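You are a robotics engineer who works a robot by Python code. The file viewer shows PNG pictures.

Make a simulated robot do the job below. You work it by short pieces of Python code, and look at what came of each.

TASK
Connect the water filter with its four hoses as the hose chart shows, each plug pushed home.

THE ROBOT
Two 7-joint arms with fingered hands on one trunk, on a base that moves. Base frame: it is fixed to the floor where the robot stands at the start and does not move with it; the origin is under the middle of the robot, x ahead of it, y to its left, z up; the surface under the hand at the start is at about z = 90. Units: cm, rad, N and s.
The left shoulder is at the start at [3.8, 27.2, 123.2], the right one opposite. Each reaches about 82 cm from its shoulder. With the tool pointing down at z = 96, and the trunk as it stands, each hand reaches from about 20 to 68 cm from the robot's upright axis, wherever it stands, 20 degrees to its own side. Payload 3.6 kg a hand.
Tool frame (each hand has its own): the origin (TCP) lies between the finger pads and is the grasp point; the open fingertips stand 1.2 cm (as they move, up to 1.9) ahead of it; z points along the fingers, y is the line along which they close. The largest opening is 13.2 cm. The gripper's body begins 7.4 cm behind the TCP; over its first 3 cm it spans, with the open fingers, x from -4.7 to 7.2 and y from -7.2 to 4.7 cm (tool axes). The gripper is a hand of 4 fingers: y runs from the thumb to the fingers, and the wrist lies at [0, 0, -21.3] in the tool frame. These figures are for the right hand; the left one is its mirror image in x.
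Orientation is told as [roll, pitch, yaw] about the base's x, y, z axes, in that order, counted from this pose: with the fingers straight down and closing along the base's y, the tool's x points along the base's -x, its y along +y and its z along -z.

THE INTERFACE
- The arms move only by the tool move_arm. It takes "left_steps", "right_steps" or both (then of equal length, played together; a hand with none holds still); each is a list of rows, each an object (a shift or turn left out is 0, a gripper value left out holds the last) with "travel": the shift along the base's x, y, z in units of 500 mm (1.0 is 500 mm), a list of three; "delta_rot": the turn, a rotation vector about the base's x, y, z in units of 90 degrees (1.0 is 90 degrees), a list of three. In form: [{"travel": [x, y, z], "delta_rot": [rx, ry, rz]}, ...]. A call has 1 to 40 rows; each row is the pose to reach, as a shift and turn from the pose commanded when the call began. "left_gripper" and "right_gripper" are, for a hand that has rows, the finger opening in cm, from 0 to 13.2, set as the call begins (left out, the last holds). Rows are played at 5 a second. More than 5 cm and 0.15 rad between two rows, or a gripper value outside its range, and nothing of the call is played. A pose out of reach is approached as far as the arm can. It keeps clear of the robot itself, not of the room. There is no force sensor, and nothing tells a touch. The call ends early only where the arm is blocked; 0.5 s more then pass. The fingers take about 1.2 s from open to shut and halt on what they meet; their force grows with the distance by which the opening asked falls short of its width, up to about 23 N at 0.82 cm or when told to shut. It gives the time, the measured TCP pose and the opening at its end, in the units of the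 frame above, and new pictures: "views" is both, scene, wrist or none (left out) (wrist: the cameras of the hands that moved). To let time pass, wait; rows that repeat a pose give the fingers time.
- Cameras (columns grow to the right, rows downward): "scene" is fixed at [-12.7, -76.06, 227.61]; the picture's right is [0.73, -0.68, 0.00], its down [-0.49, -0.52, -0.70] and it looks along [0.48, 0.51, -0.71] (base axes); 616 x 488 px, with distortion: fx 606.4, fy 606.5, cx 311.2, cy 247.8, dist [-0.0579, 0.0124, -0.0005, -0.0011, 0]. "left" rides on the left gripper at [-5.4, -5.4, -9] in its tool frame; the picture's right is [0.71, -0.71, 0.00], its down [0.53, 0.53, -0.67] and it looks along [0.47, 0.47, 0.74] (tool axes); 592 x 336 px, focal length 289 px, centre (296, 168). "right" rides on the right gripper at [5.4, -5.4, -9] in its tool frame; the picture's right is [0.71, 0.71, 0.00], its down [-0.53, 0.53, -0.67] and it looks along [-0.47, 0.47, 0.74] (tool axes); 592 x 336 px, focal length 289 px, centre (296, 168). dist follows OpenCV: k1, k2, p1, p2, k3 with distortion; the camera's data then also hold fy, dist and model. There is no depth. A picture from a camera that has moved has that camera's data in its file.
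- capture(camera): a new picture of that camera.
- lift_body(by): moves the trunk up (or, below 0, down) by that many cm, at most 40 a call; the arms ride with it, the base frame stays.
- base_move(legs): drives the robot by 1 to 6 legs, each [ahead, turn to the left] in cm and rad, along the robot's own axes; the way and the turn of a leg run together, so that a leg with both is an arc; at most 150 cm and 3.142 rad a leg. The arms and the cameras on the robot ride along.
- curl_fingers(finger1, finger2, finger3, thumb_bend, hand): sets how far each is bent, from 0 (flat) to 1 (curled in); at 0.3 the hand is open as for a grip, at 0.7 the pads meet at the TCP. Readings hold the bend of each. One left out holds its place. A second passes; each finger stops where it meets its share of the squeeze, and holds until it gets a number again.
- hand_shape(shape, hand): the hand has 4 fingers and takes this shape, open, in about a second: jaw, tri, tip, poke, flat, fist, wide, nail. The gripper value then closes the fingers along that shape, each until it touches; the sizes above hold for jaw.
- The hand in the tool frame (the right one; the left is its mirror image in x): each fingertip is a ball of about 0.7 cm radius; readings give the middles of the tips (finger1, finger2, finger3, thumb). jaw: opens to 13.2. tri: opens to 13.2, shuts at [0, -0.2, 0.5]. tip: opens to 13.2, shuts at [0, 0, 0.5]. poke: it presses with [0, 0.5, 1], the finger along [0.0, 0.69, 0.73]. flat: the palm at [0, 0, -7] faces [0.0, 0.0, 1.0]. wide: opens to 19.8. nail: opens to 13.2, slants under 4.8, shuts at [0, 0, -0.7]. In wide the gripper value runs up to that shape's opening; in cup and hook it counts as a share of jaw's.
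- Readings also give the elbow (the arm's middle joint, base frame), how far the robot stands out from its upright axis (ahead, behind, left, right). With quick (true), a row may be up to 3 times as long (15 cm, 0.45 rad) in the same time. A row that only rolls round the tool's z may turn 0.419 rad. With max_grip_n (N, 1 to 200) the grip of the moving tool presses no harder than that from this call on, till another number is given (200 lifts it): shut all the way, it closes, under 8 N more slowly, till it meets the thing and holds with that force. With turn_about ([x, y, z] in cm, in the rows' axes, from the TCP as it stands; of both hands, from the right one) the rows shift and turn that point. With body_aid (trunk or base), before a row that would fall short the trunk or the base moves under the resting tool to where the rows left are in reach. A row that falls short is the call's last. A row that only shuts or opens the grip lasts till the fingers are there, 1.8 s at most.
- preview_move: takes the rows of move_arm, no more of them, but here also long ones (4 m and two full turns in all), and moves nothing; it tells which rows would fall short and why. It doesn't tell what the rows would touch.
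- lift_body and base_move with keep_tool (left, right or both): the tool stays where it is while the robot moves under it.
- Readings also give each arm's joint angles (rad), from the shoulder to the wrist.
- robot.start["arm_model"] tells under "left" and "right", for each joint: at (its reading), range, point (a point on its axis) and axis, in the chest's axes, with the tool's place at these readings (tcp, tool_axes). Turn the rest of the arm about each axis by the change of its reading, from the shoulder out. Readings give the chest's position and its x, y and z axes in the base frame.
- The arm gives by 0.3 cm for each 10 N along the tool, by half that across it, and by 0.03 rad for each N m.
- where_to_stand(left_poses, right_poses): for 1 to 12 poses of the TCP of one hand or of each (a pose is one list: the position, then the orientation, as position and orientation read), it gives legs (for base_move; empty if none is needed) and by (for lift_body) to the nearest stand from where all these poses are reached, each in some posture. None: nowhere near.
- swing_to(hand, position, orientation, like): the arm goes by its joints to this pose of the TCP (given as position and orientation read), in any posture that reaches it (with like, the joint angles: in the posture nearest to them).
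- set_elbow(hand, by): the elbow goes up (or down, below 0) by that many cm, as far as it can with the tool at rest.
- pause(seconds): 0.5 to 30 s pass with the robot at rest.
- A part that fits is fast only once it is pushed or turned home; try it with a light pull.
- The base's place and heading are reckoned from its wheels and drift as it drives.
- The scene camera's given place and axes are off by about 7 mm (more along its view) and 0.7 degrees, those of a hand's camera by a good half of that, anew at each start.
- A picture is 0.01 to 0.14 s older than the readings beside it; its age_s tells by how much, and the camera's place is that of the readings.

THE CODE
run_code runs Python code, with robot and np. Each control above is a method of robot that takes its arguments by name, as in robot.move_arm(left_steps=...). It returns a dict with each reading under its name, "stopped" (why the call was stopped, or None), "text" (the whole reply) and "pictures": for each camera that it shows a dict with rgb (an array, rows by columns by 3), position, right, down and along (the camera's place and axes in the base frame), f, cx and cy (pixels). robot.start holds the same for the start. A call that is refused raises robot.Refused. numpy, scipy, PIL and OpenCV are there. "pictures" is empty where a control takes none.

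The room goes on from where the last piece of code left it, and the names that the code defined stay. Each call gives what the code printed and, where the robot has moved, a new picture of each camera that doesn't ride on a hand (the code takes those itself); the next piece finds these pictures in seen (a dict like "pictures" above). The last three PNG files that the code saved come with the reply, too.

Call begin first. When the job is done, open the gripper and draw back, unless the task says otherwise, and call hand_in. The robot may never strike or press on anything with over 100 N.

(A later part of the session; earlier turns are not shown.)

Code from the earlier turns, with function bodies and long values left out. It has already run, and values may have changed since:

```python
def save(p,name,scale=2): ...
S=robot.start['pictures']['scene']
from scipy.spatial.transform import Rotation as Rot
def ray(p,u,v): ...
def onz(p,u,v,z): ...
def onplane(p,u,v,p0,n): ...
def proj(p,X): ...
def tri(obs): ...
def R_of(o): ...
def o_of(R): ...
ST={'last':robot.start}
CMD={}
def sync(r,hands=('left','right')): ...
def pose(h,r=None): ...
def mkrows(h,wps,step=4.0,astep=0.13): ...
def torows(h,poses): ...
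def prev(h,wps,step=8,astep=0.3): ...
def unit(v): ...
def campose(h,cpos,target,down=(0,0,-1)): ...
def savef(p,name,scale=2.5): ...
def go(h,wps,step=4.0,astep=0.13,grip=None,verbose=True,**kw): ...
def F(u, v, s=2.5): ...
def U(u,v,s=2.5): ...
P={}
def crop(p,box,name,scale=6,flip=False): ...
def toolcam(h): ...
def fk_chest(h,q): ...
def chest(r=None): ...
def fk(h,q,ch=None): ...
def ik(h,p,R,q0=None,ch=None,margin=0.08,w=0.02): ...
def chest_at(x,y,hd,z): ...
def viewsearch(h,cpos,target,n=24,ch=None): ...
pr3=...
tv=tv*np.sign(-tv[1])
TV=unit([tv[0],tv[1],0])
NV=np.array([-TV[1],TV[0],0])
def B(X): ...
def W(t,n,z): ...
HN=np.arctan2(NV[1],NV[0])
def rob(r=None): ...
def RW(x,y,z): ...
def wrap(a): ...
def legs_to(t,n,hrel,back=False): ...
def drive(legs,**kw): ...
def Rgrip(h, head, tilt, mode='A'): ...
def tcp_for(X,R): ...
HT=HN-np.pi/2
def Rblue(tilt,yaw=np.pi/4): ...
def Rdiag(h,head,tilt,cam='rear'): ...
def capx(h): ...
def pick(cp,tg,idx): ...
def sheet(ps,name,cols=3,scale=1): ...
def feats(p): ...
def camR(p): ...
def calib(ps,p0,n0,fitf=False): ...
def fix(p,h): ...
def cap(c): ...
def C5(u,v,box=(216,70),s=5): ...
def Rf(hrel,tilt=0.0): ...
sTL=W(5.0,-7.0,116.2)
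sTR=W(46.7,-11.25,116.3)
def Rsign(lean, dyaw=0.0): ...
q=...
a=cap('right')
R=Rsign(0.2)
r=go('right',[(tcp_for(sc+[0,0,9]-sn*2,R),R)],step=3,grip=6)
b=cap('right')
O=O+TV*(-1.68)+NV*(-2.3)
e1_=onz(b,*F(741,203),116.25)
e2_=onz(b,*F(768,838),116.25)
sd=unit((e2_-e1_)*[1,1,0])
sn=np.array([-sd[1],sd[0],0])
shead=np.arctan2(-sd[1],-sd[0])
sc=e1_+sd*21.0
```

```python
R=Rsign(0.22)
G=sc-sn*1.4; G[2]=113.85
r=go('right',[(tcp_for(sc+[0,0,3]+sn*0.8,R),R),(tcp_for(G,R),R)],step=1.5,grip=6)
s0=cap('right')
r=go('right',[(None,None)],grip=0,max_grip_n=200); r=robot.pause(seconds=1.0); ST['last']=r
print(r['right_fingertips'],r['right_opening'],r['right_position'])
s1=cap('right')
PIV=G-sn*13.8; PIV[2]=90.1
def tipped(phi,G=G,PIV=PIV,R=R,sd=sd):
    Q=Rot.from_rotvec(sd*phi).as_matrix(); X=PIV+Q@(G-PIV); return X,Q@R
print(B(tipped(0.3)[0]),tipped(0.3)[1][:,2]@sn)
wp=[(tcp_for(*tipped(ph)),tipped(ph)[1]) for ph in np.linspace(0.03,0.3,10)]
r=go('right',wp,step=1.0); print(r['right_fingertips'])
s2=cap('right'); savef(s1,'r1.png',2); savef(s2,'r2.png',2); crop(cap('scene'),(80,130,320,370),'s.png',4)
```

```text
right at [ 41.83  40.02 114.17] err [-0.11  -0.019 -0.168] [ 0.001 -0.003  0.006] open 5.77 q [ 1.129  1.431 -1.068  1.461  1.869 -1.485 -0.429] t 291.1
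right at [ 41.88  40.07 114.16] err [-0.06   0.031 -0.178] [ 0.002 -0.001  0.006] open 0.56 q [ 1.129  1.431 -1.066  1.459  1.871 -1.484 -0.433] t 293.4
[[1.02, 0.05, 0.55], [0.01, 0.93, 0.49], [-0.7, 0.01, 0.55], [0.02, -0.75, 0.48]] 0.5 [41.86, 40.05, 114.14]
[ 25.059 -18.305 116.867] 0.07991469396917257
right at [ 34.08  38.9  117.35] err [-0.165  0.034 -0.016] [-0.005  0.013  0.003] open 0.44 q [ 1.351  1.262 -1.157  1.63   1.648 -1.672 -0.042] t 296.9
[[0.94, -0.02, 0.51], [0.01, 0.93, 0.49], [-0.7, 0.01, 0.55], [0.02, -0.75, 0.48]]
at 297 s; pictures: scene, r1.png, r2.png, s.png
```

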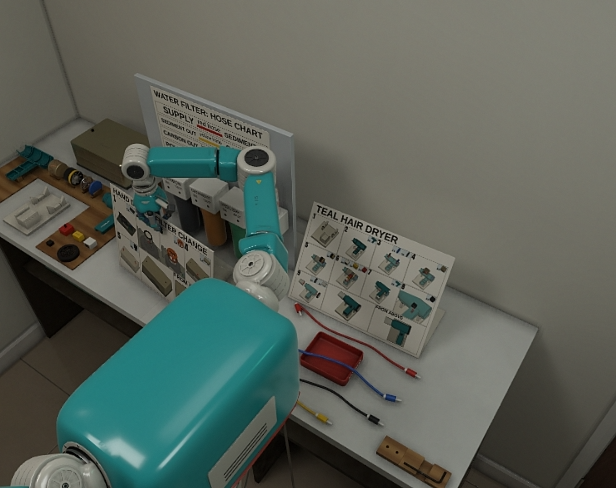

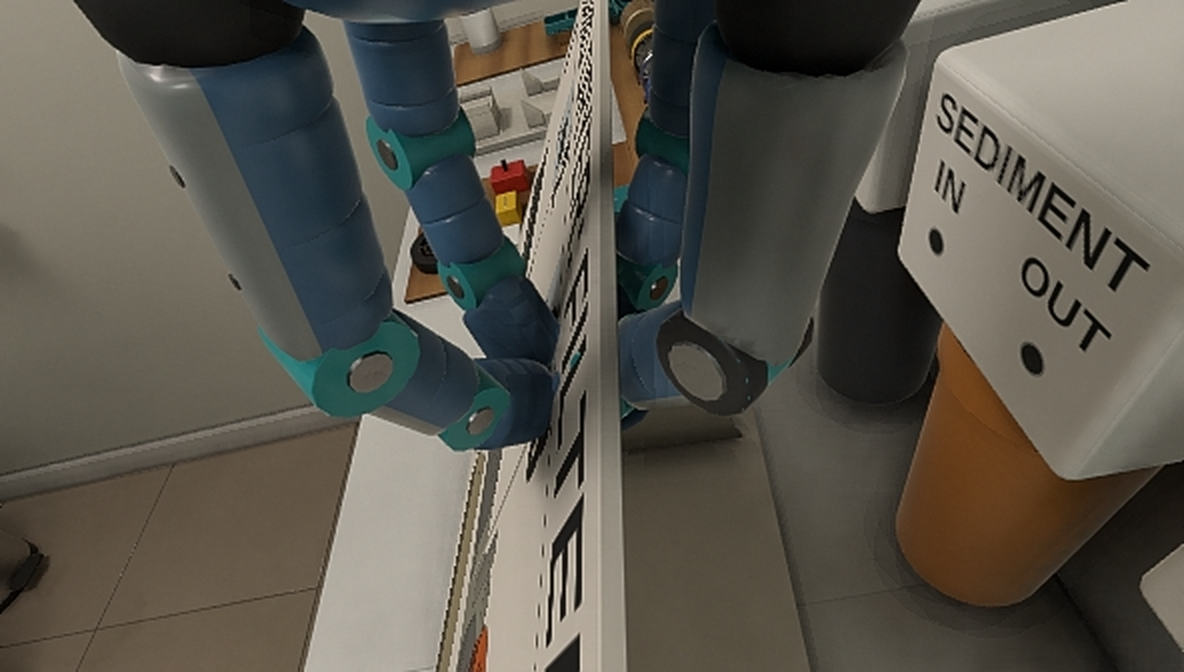

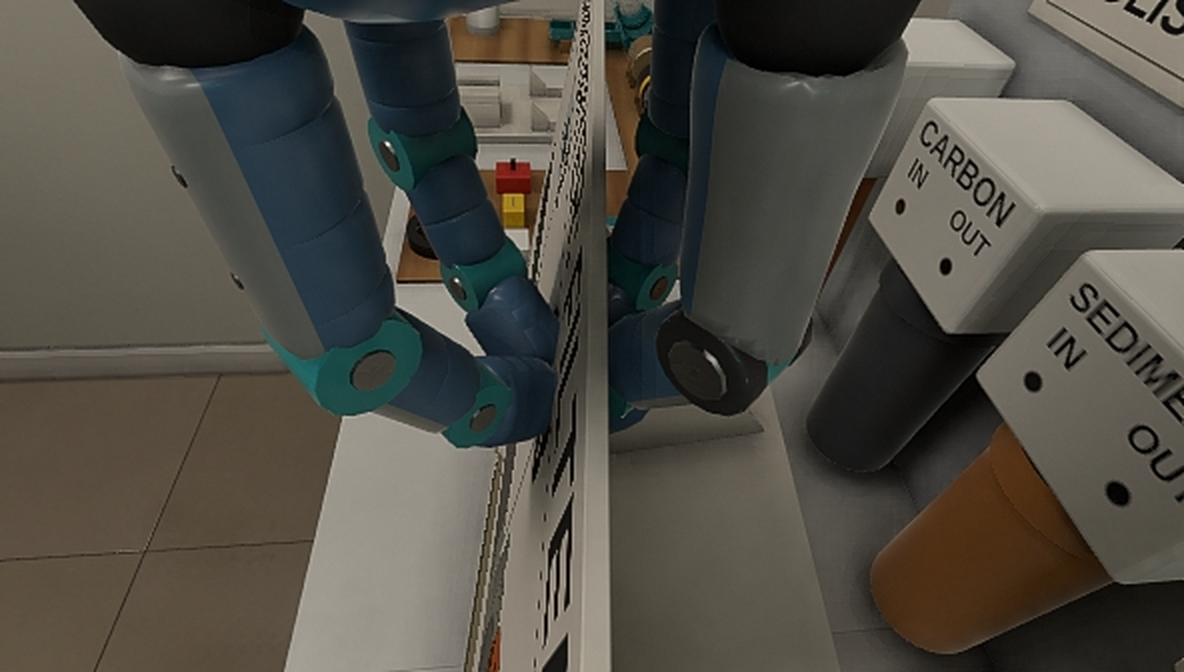

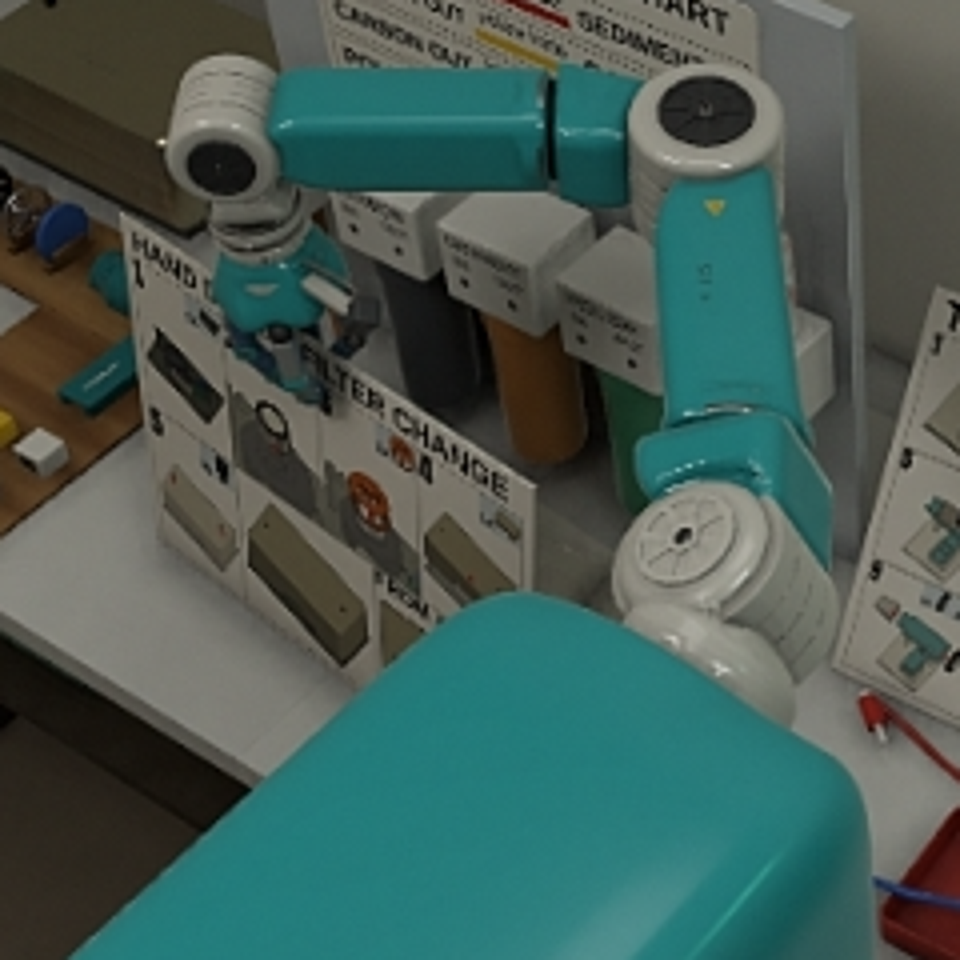

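```python
X,Rh=tipped(0.3)
r=go('right',[(tcp_for(X+[0,0,2],Rh),Rh)],step=0.4); s3=cap('right')
r=robot.pause(seconds=5); ST['last']=r; s4=cap('right'); print(r['right_fingertips'],r['right_position'],r['right_orientation'])
savef(s3,'r1.png',2); savef(s4,'r2.png',2); crop(cap('scene'),(80,130,320,370),'s.png',4)
```

```text
right at [ 34.26  38.91 119.34] err [ 0.015  0.044 -0.026] [-0.003  0.     0.003] open 0.44 q [ 1.386  1.262 -1.145  1.62   1.66  -1.721 -0.042] t 298.4
[[0.81, 0.02, 0.44], [0.05, 0.87, 0.47], [-0.64, 0.05, 0.46], [0.0, -0.74, 0.43]] [34.19, 38.89, 119.21] [-0.058, -0.054, 0.941]
at 303 s; pictures: scene, r1.png, r2.png, s.png
```

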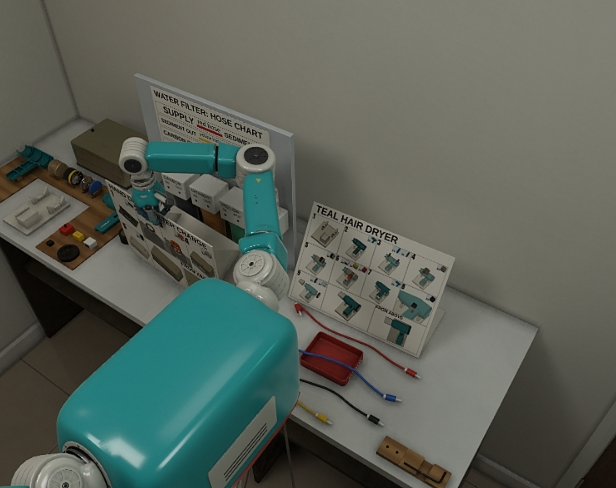

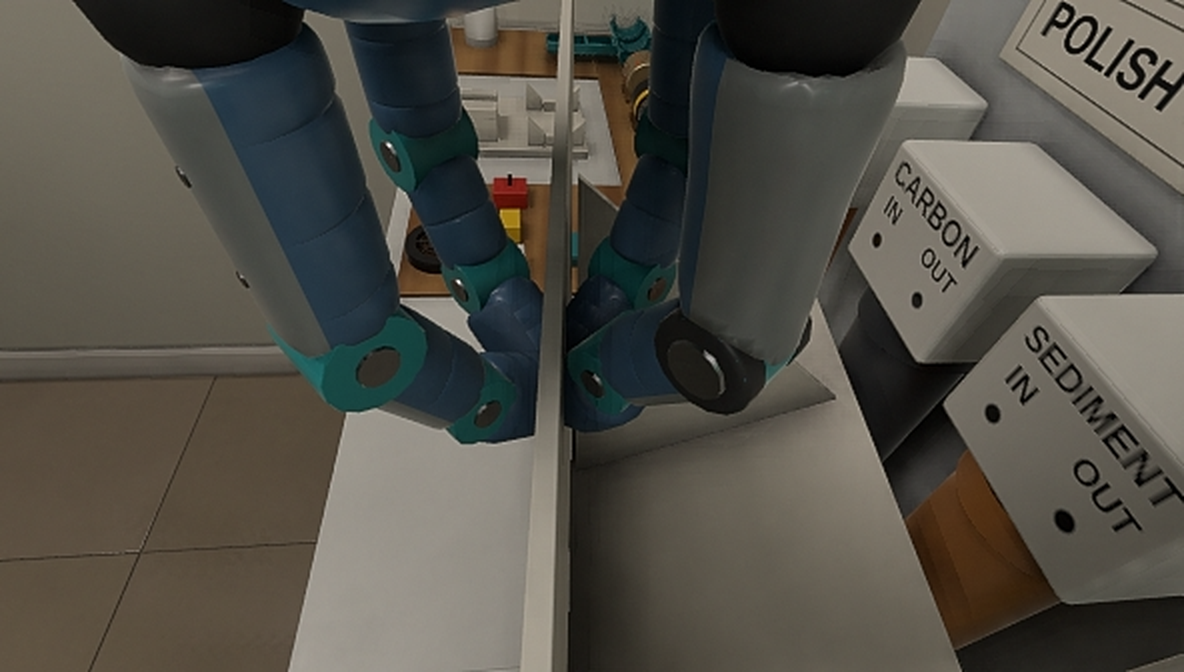

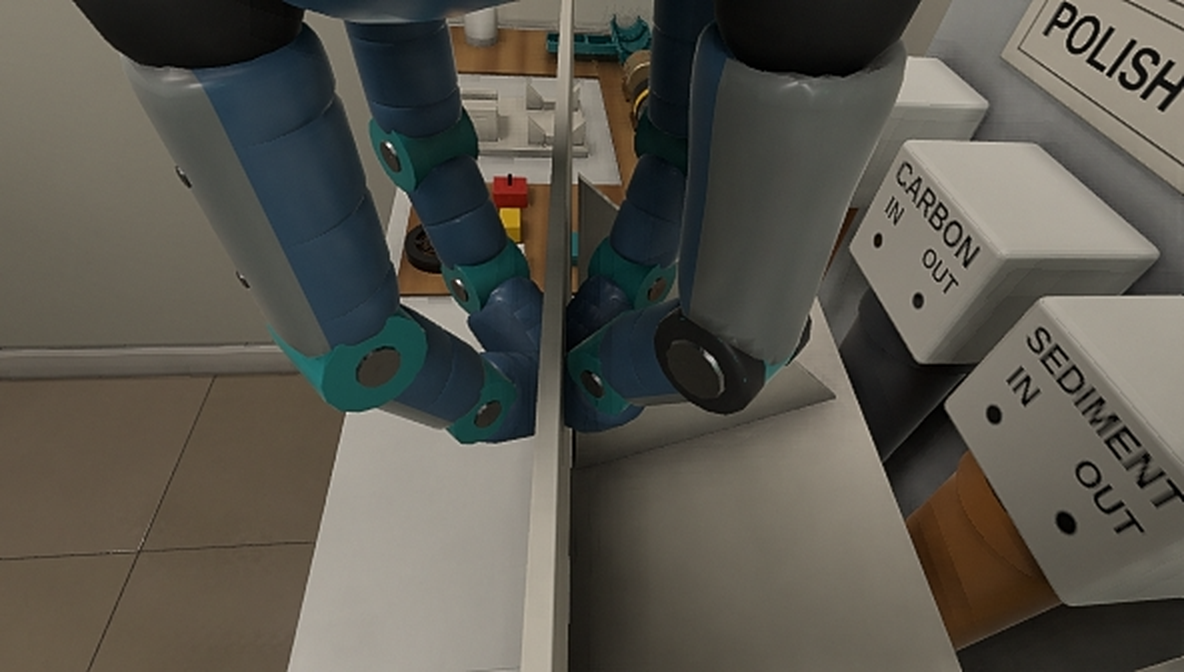

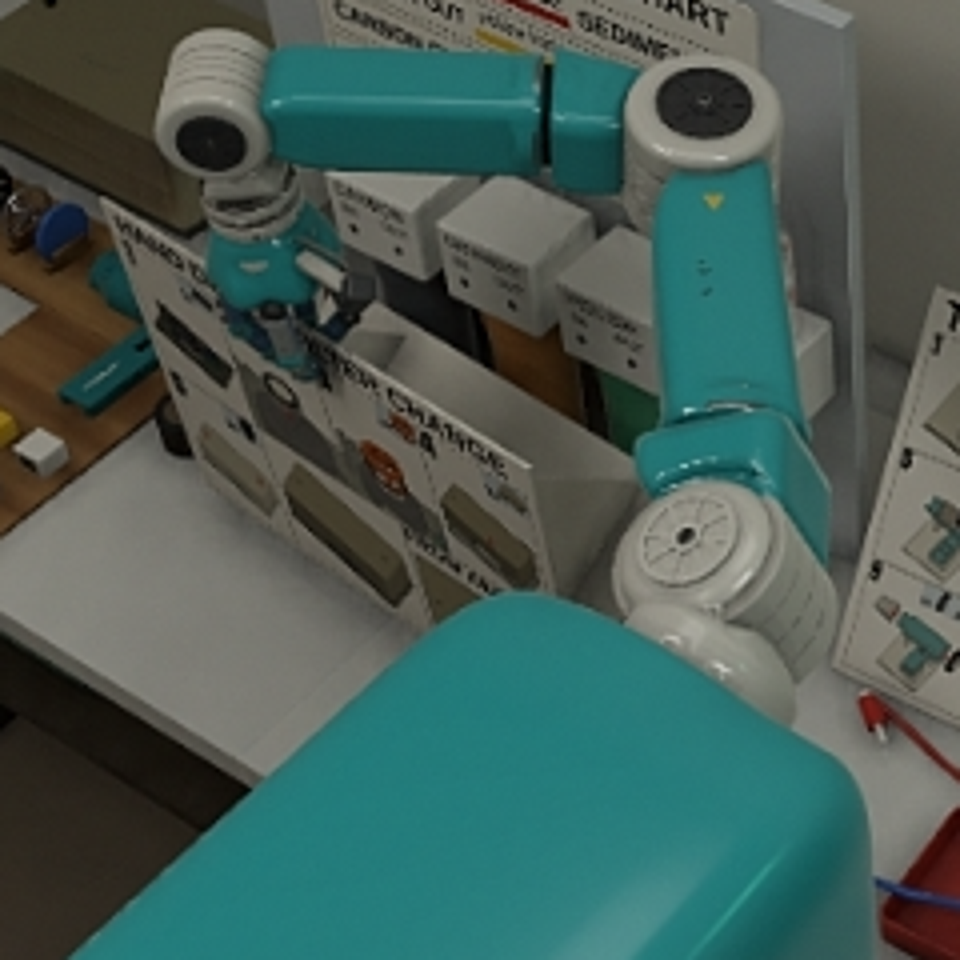

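```python
Rh=Rsign(0.15)
Xh=X+[0,0,2]
r=go('right',[(tcp_for(Xh+[0,0,1.0]-sn*1.0,Rsign(0.0)),Rsign(0.0)),(tcp_for(Xh+[0,0,3]-sn*0.5,Rh),Rh)],step=0.5,astep=0.02)
r=robot.pause(seconds=1); ST['last']=r; s4=cap('right'); print(r['right_fingertips'],B(r['right_position']))
savef(s4,'r2.png',2); crop(cap('scene'),(80,130,320,370),'s.png',4)
```

```text
right at [ 33.84  38.78 122.21] err [-0.024 -0.028 -0.152] [-0.002 -0.003  0.002] open 0.42 q [ 1.349  1.323 -1.04   1.555  1.834 -1.67  -0.136] t 306.4
[[0.81, 0.02, 0.44], [0.05, 0.87, 0.47], [-0.64, 0.05, 0.46], [0.0, -0.74, 0.43]] [ 25.063 -18.741 122.21 ]
at 307 s; pictures: scene, r2.png, s.png
```

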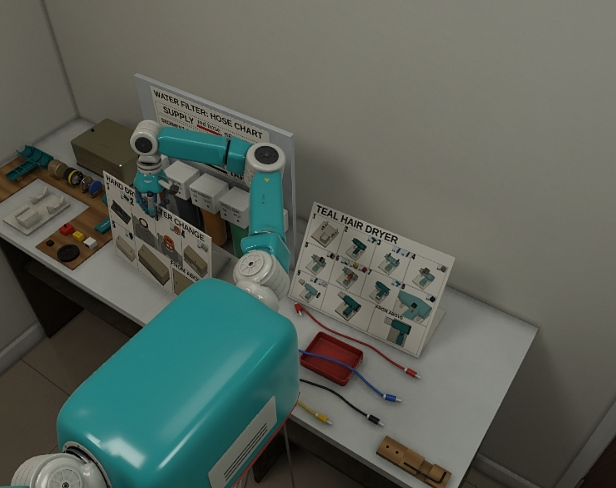

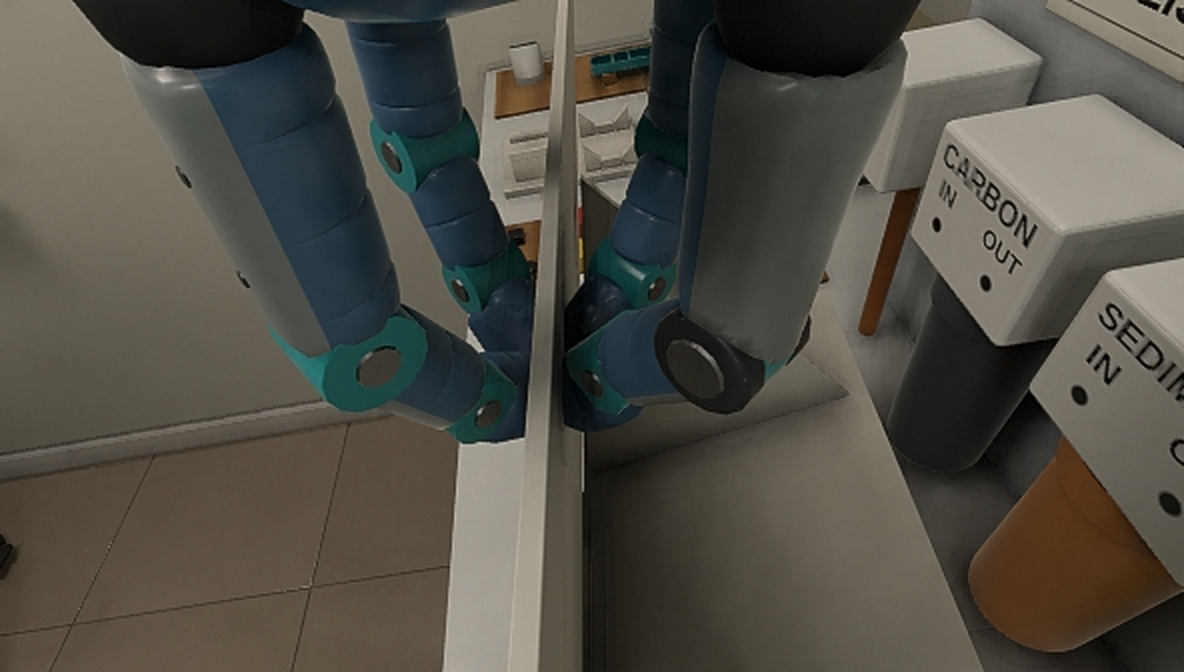

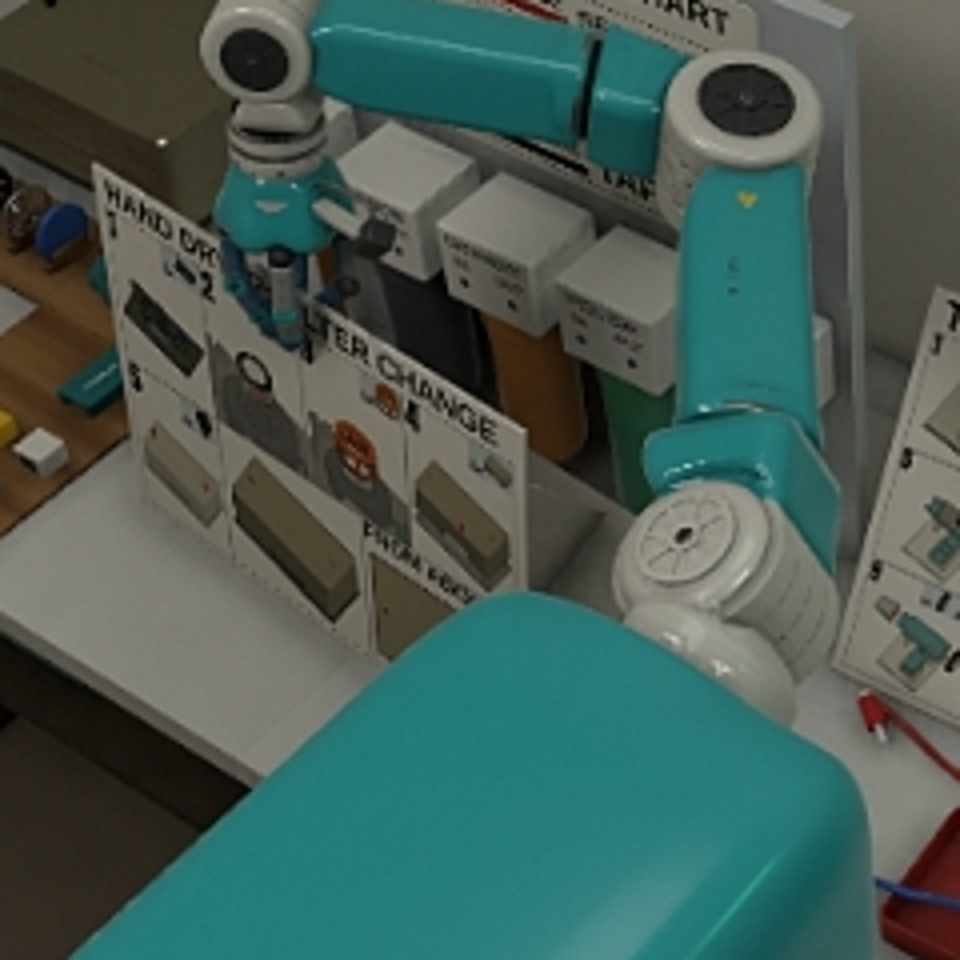

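```python
Rh=Rsign(0.3,0.077)
r=go('right',[(tcp_for(W(26,-19.5,125),Rh),Rh)],step=0.6,astep=0.02)
r=drive([[-35,0]]); s5=cap('right'); print(r['right_fingertips'],B(r['right_position']))
savef(s5,'r2.png',2); crop(cap('scene'),(150,150,450,420),'s.png',4)
```

```text
right at [ 33.5   37.75 125.2 ] err [ 0.024  0.031 -0.278] [-0.001 -0.     0.001] open 0.42 q [ 1.365  1.372 -1.007  1.518  1.995 -1.669 -0.251] t 309.7
stopped None robot B [108.65  -55.269] hrel 1.578 t 312.6 [52.2, 25.9, 63.6, 59.8]
[[0.72, 0.04, 0.33], [0.05, 0.87, 0.47], [-0.64, 0.05, 0.46], [0.0, -0.74, 0.43]] [ 60.945 -18.947 125.25 ]
at 313 s; pictures: scene, r2.png, s.png
```

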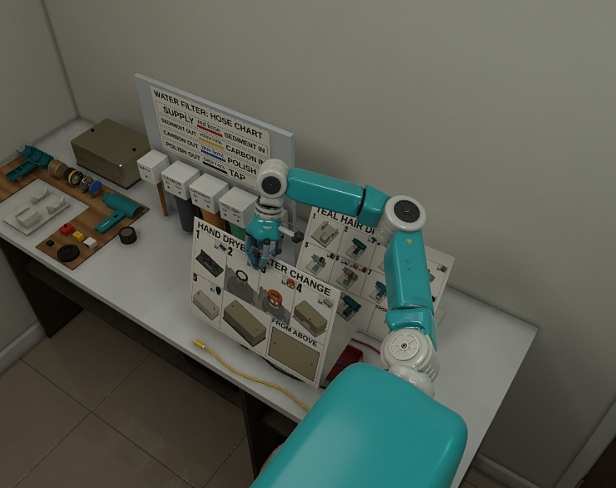

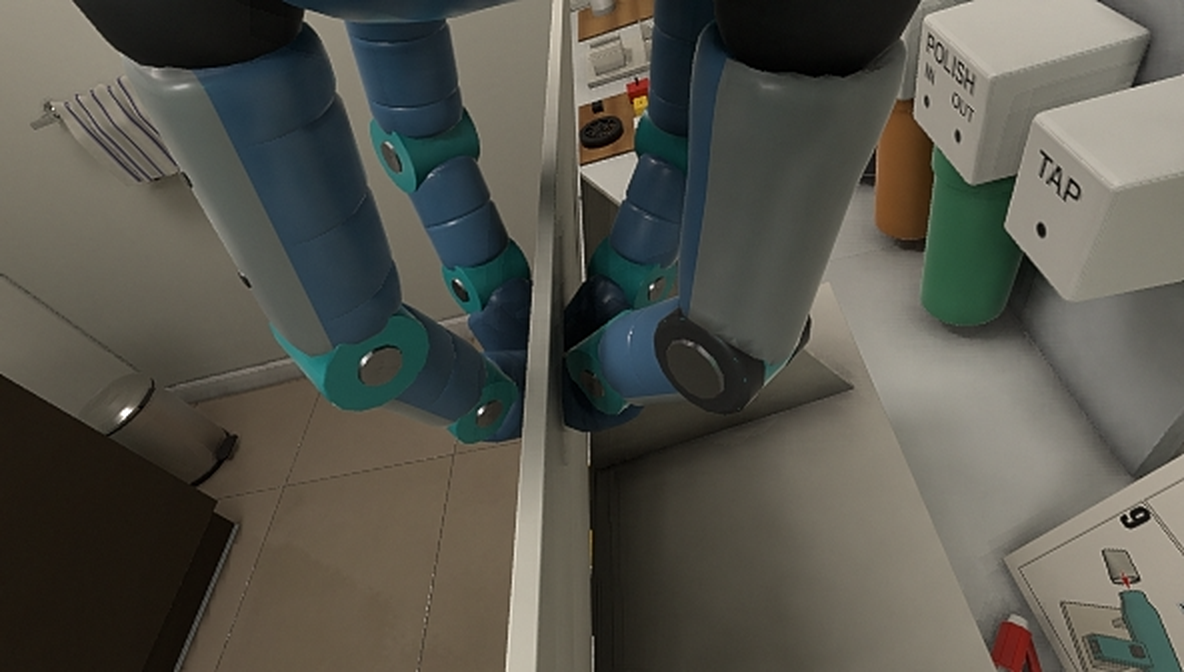

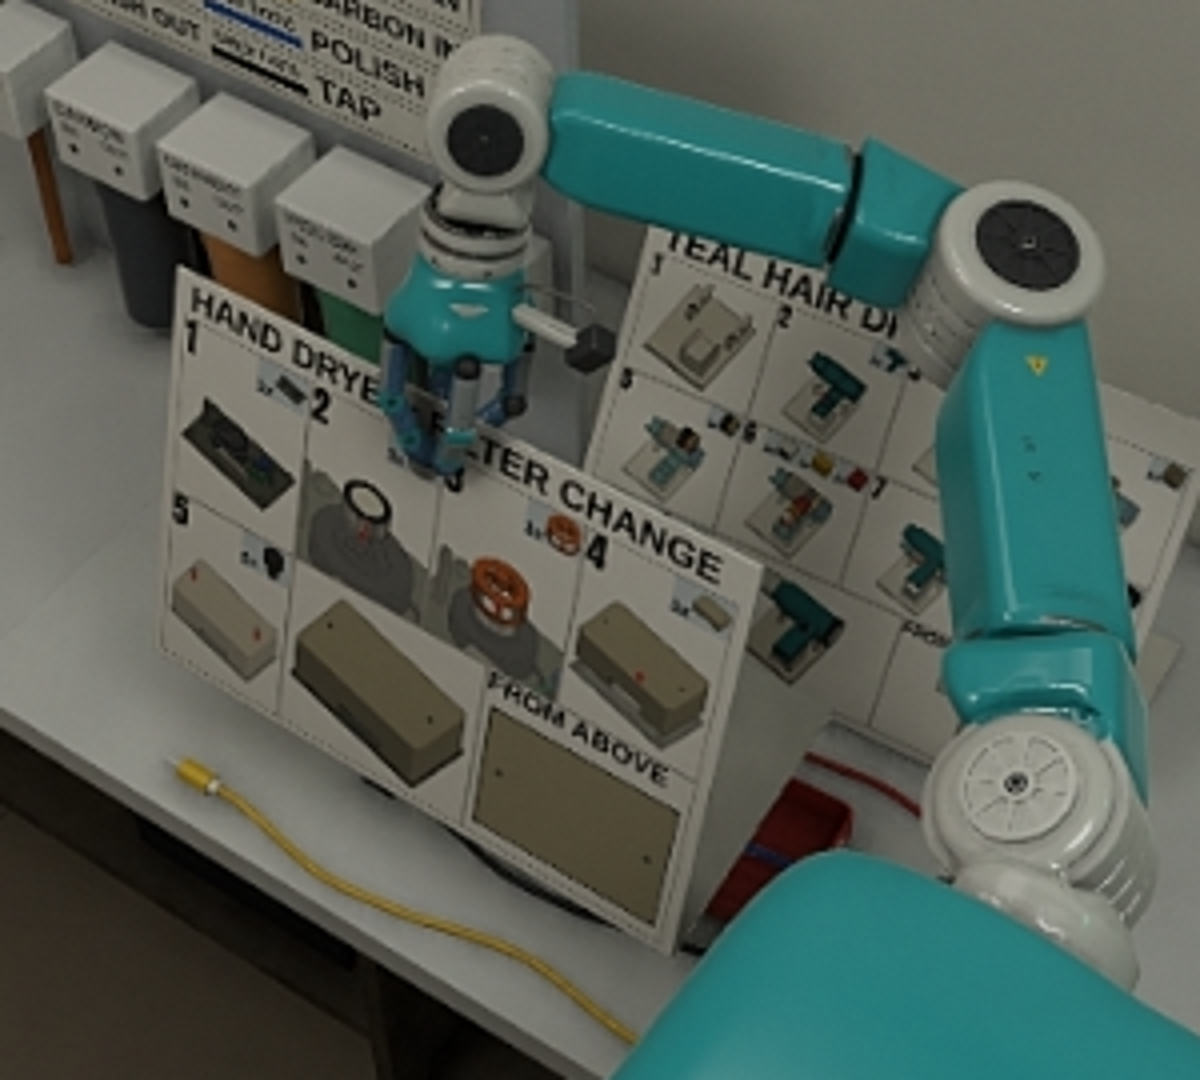

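```python
r=drive([[-53,0]]); s5=cap('right'); print(r['right_fingertips'],B(r['right_position']),B(r['right_elbow']))
savef(s5,'r2.png',2); crop(cap('scene'),(300,200,616,488),'s.png',4)
```

```text
stopped None robot B [160.765 -54.488] hrel 1.585 t 316.2 [52.2, 26.0, 63.6, 59.8]
[[0.72, 0.04, 0.33], [0.05, 0.87, 0.47], [-0.64, 0.05, 0.46], [0.0, -0.74, 0.43]] [112.933 -18.495 125.16 ] [138.861  -1.342 138.65 ]
at 316 s; pictures: scene, r2.png, s.png
```

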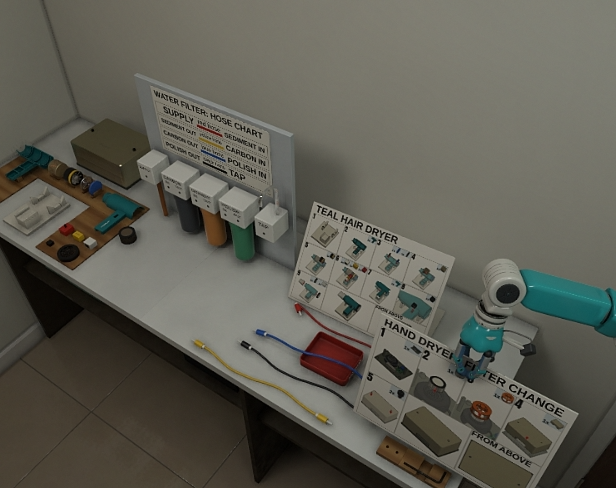

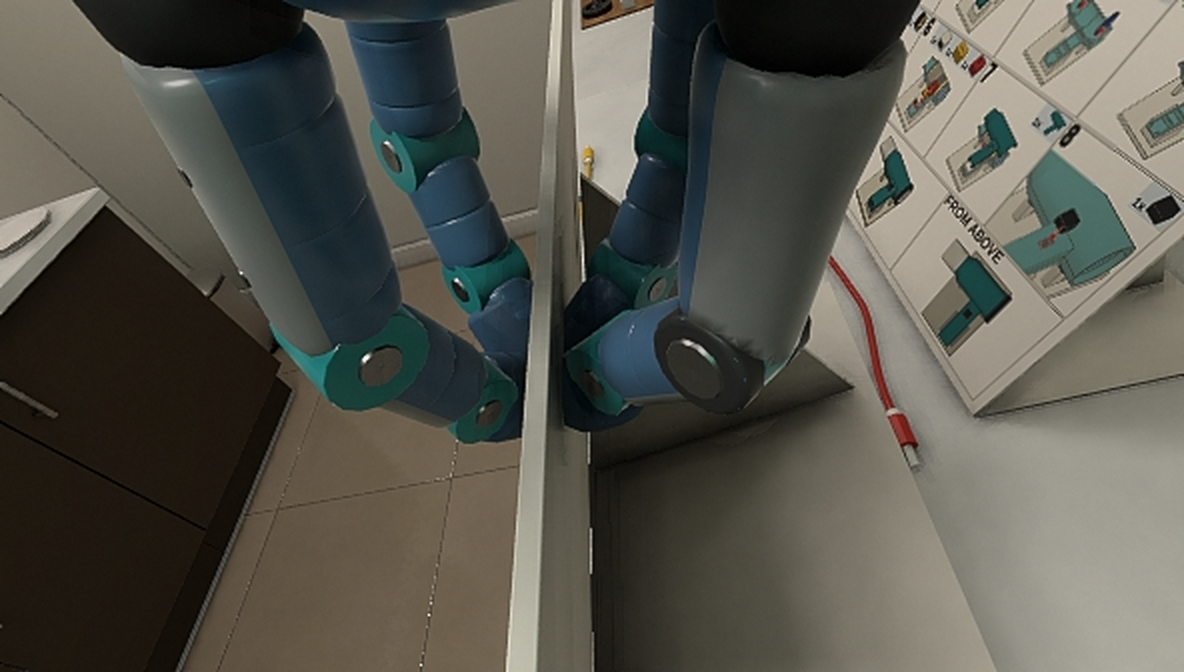

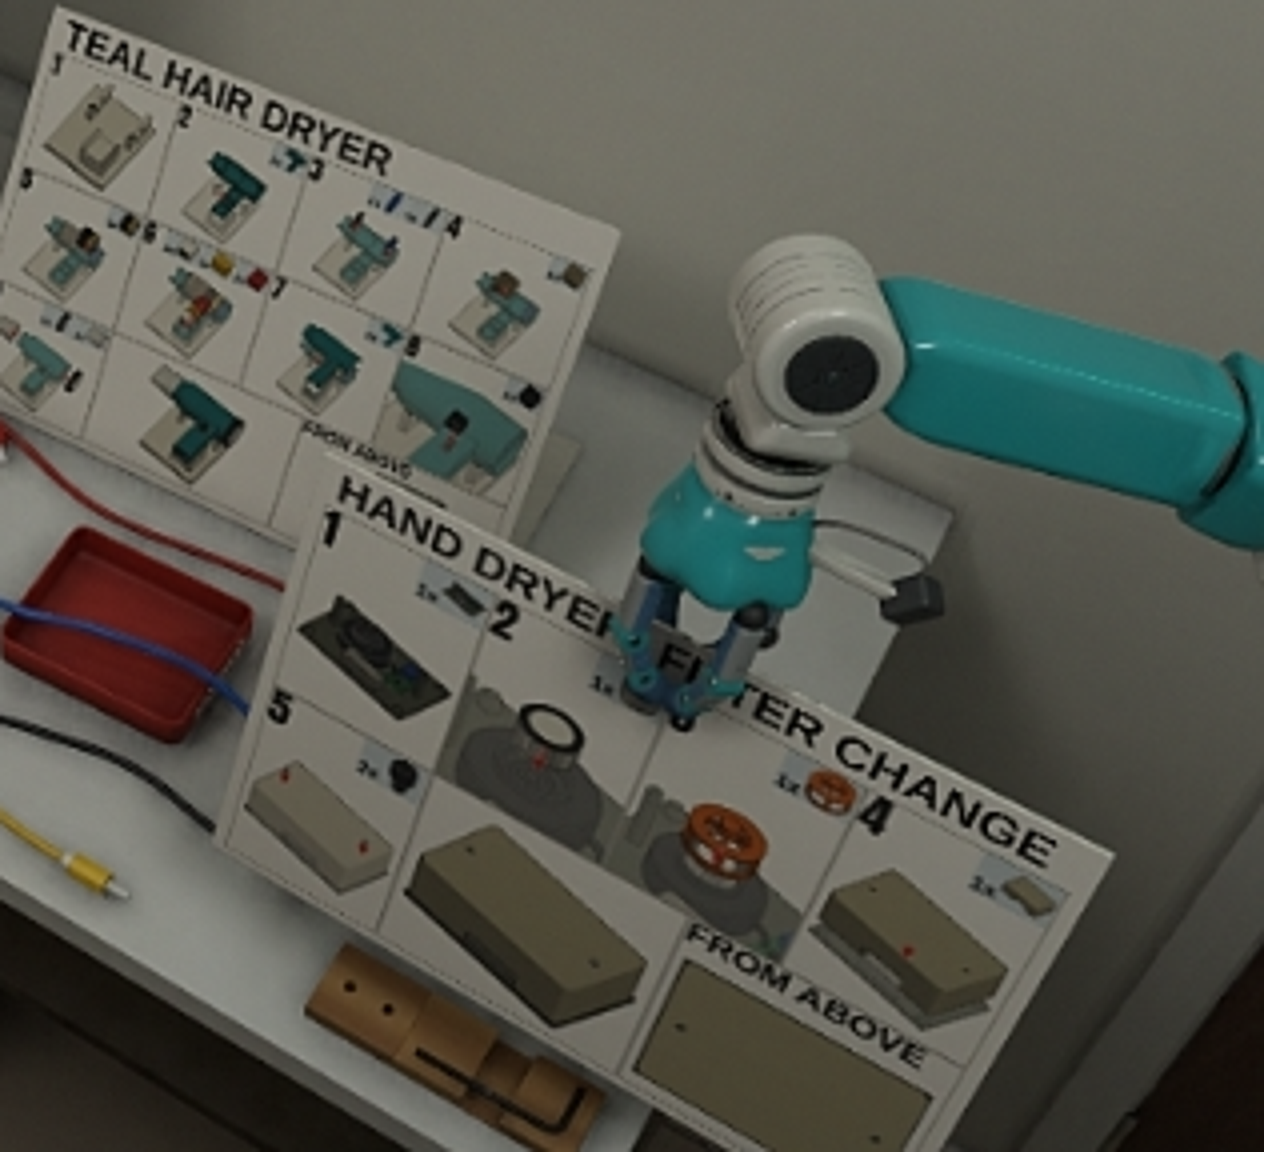

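```python
c2=B(onz(s5,*F(976,416,2),90.1)); print('sign2 corner',c2,'ref',B(onz(fix(pr3,'right'),*U(1055,490),90.1))-np.array([1.68,2.3,0]),'red tip',B(onz(s5,*F(915,464,2),90.8)), 'edge',B(onz(s5,*F(846,217,2),90.1)))
wp=[(tcp_for(W(120,-13,123.5),Rsign(0.3,0.077)),Rsign(0.3,0.077)),(tcp_for(W(120,-10,123),Rsign(0.3,0.077-np.pi/4)),Rsign(0.3,0.077-np.pi/4)),(tcp_for(W(116,-4,122),Rsign(0.3,0.077-np.pi/2)),Rsign(0.3,0.077-np.pi/2)),(tcp_for(W(110,1,120),Rsign(0.3,0.077-np.pi/2)),Rsign(0.3,0.077-np.pi/2))]
rr=prev('right',wp)
```

```text
sign2 corner [95.632  1.64  90.1  ] ref [96.226  0.021 90.1  ] red tip [99.182 -3.902 90.8  ] edge [69.881 -0.583 90.1  ]
every row is in reach
right fingertips at the last pose, as now bent (base frame): [[71.7, -39.3, 120.3], [72.7, -39.0, 120.3], [72.8, -40.0, 120.0], [71.9, -40.2, 120.0]]
at 316 s; pictures: scene
```

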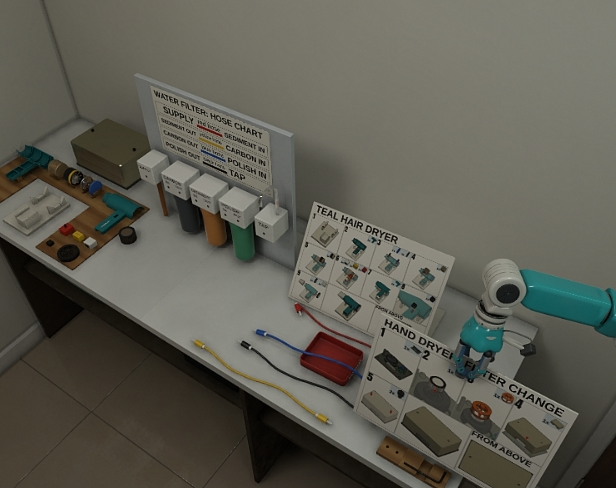

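```python
def rereg(dth,Xodo,tn):
    global TV,NV,O,HN,HT
    Q=Rot.from_rotvec([0,0,dth]).as_matrix(); TV=Q@TV; NV=Q@NV; HN=np.arctan2(NV[1],NV[0]); HT=HN-np.pi/2
    O=np.array([Xodo[0],Xodo[1],0])-tn[0]*TV-tn[1]*NV
rereg(0.03,onz(s5,*F(976,416,2),90.1),(96.2,0.0))
print('robot',B([*rob()[:2],0]),'hand',B(CMD['right'][0]),'red tip',B(onz(s5,*F(915,464,2),90.8)))
DY=0.077+0.03
RS=lambda l,a: Rsign(l,DY+a)
wp=[(tcp_for(W(120,-14,123.5),RS(0.3,0)),RS(0.3,0)),(tcp_for(W(120,-11,123),RS(0.3,-np.pi/4)),RS(0.3,-np.pi/4)),(tcp_for(W(116,-4,122),RS(0.3,-np.pi/2)),RS(0.3,-np.pi/2)),(tcp_for(W(109.5,1,120),RS(0.3,-np.pi/2)),RS(0.3,-np.pi/2))]
r=go('right',wp,step=0.9,astep=0.05); r=robot.pause(seconds=1); ST['last']=r
s6=cap('right'); print(r['right_fingertips'])
savef(s6,'r2.png',2); crop(cap('scene'),(300,200,616,488),'s.png',4)
```

```text
robot [159.621 -58.057   0.   ] hand [112.889 -20.645 125.16 ] red tip [99.583 -5.646 90.8  ]
right at [ 74.04 -38.33 120.6 ] err [-0.022 -0.217  0.122] [-0.001 -0.    -0.002] open 0.38 q [ 1.211  1.56  -1.089  1.292  1.726 -1.368  0.798] t 328.1
[[0.72, 0.04, 0.33], [-0.09, 0.69, 0.48], [-0.64, 0.05, 0.46], [-0.06, -0.67, 0.38]]
at 329 s; pictures: scene, r2.png, s.png
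```

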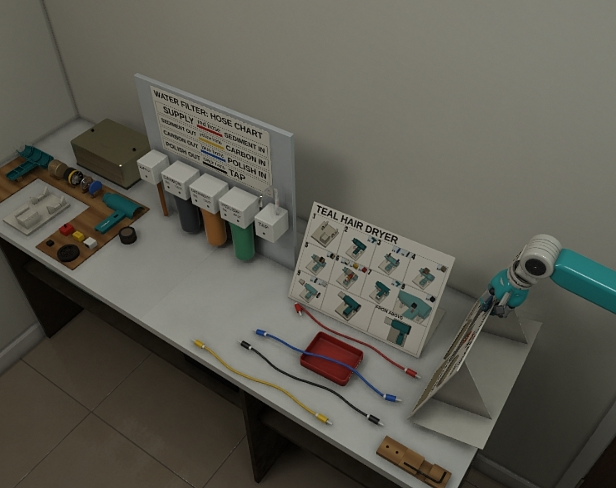

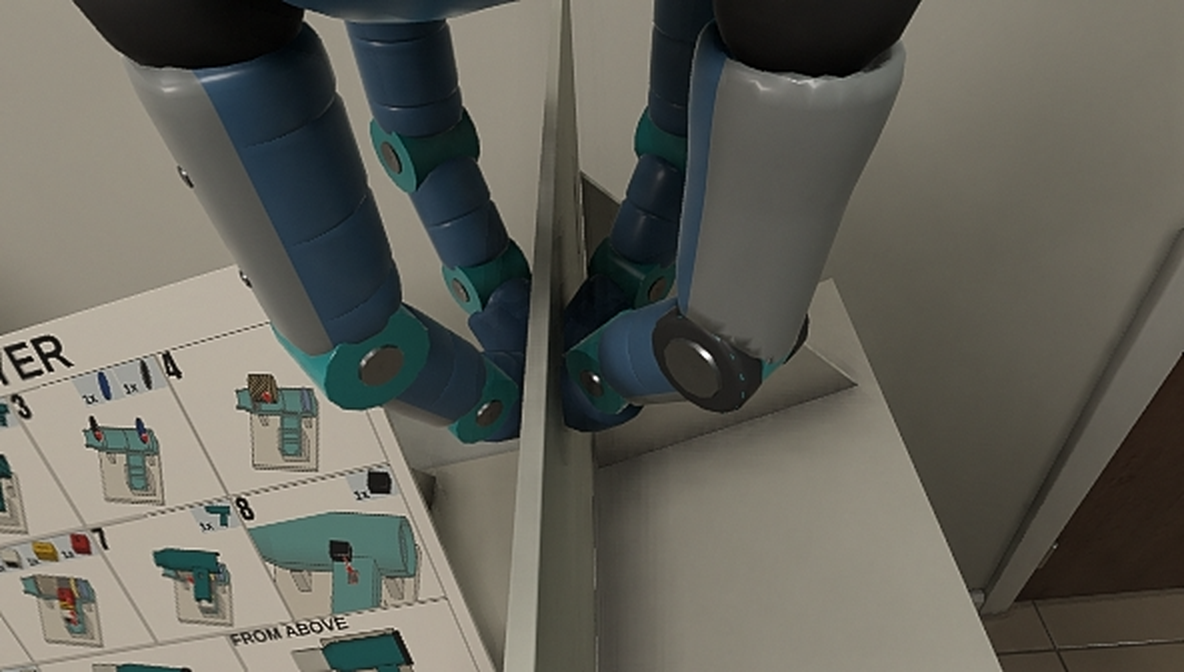

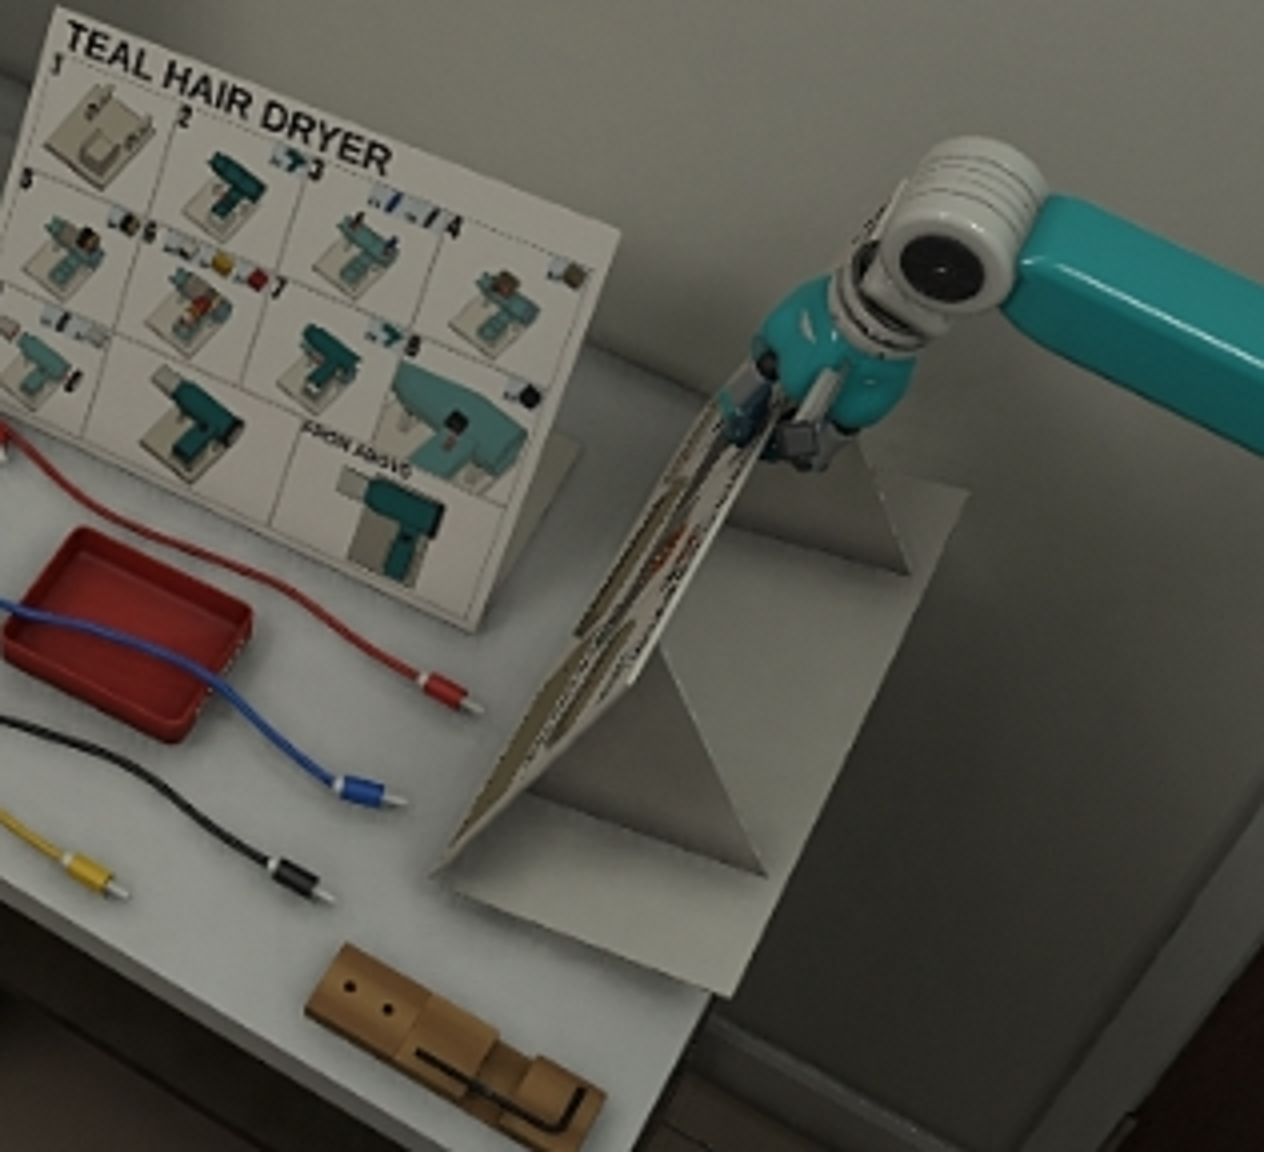

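```python
TV0=unit([tv[0],tv[1],0]); NV0=np.array([-TV0[1],TV0[0],0]); O0=P['SUP'].copy(); O0[2]=0
def B0(X): X=np.array(X)-O0; return np.array([X@TV0,X@NV0,X[2]])
def SC(u,v,box,s): return ((u+.5)/s-.5+box[0],(v+.5)/s-.5+box[1])
for n,(u,v),z in [('front corner',(430,880),93.3),('red tip',(483,711),90.8),('sign2 corner',(475,632),90.1),('rear corner',(731,997),99),('rear far',(970,492),99),('top near',(633,683),122.3)]:
    print(n,B0(onz(S,*SC(u,v,(300,200),4),z)))
```

```text
front corner [103.246 -18.217  93.3  ]
red tip [100.014  -3.981  90.8  ]
sign2 corner [96.595  1.783 90.1  ]
rear corner [121.889 -18.484  99.   ]
rear far [121.148  24.128  99.   ]
top near [111.369 -18.581 122.3  ]
at 329 s; pictures: none, as the robot has not moved
```

```python
wp=[]
for al,l in zip(np.linspace(0.26,0.526,8),np.linspace(0.3,0.52,8)):
    Rr=RS(l,-np.pi/2); wp.append((tcp_for(W(102.0+27.4*np.sin(al),1,90.05+27.4*np.cos(al)),Rr),Rr))
r=go('right',wp[:1],step=0.5); crop(cap('scene'),(380,230,616,488),'s1.png',4)
r=go('right',wp[1:],step=0.6); print(r['right_fingertips'])
crop(cap('scene'),(380,230,616,488),'s2.png',4); savef(cap('right'),'r2.png',2)
```

```text
right at [ 73.94 -37.89 117.08] err [-0.006 -0.218  0.073] [-0.001 -0.    -0.002] open 0.39 q [ 1.145  1.539 -1.098  1.299  1.717 -1.288  0.801] t 331.1
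right at [ 75.58 -44.45 114.37] err [-0.104 -0.19   0.19 ] [ 0.001 -0.001 -0.004] open 0.4 q [ 0.874  1.897 -1.133  1.758  1.792 -0.757  0.885] t 334.4
[[0.72, 0.04, 0.33], [-0.09, 0.69, 0.48], [-0.64, 0.05, 0.46], [-0.06, -0.67, 0.38]]
at 334 s; pictures: scene, s1.png, s2.png, r2.png
```

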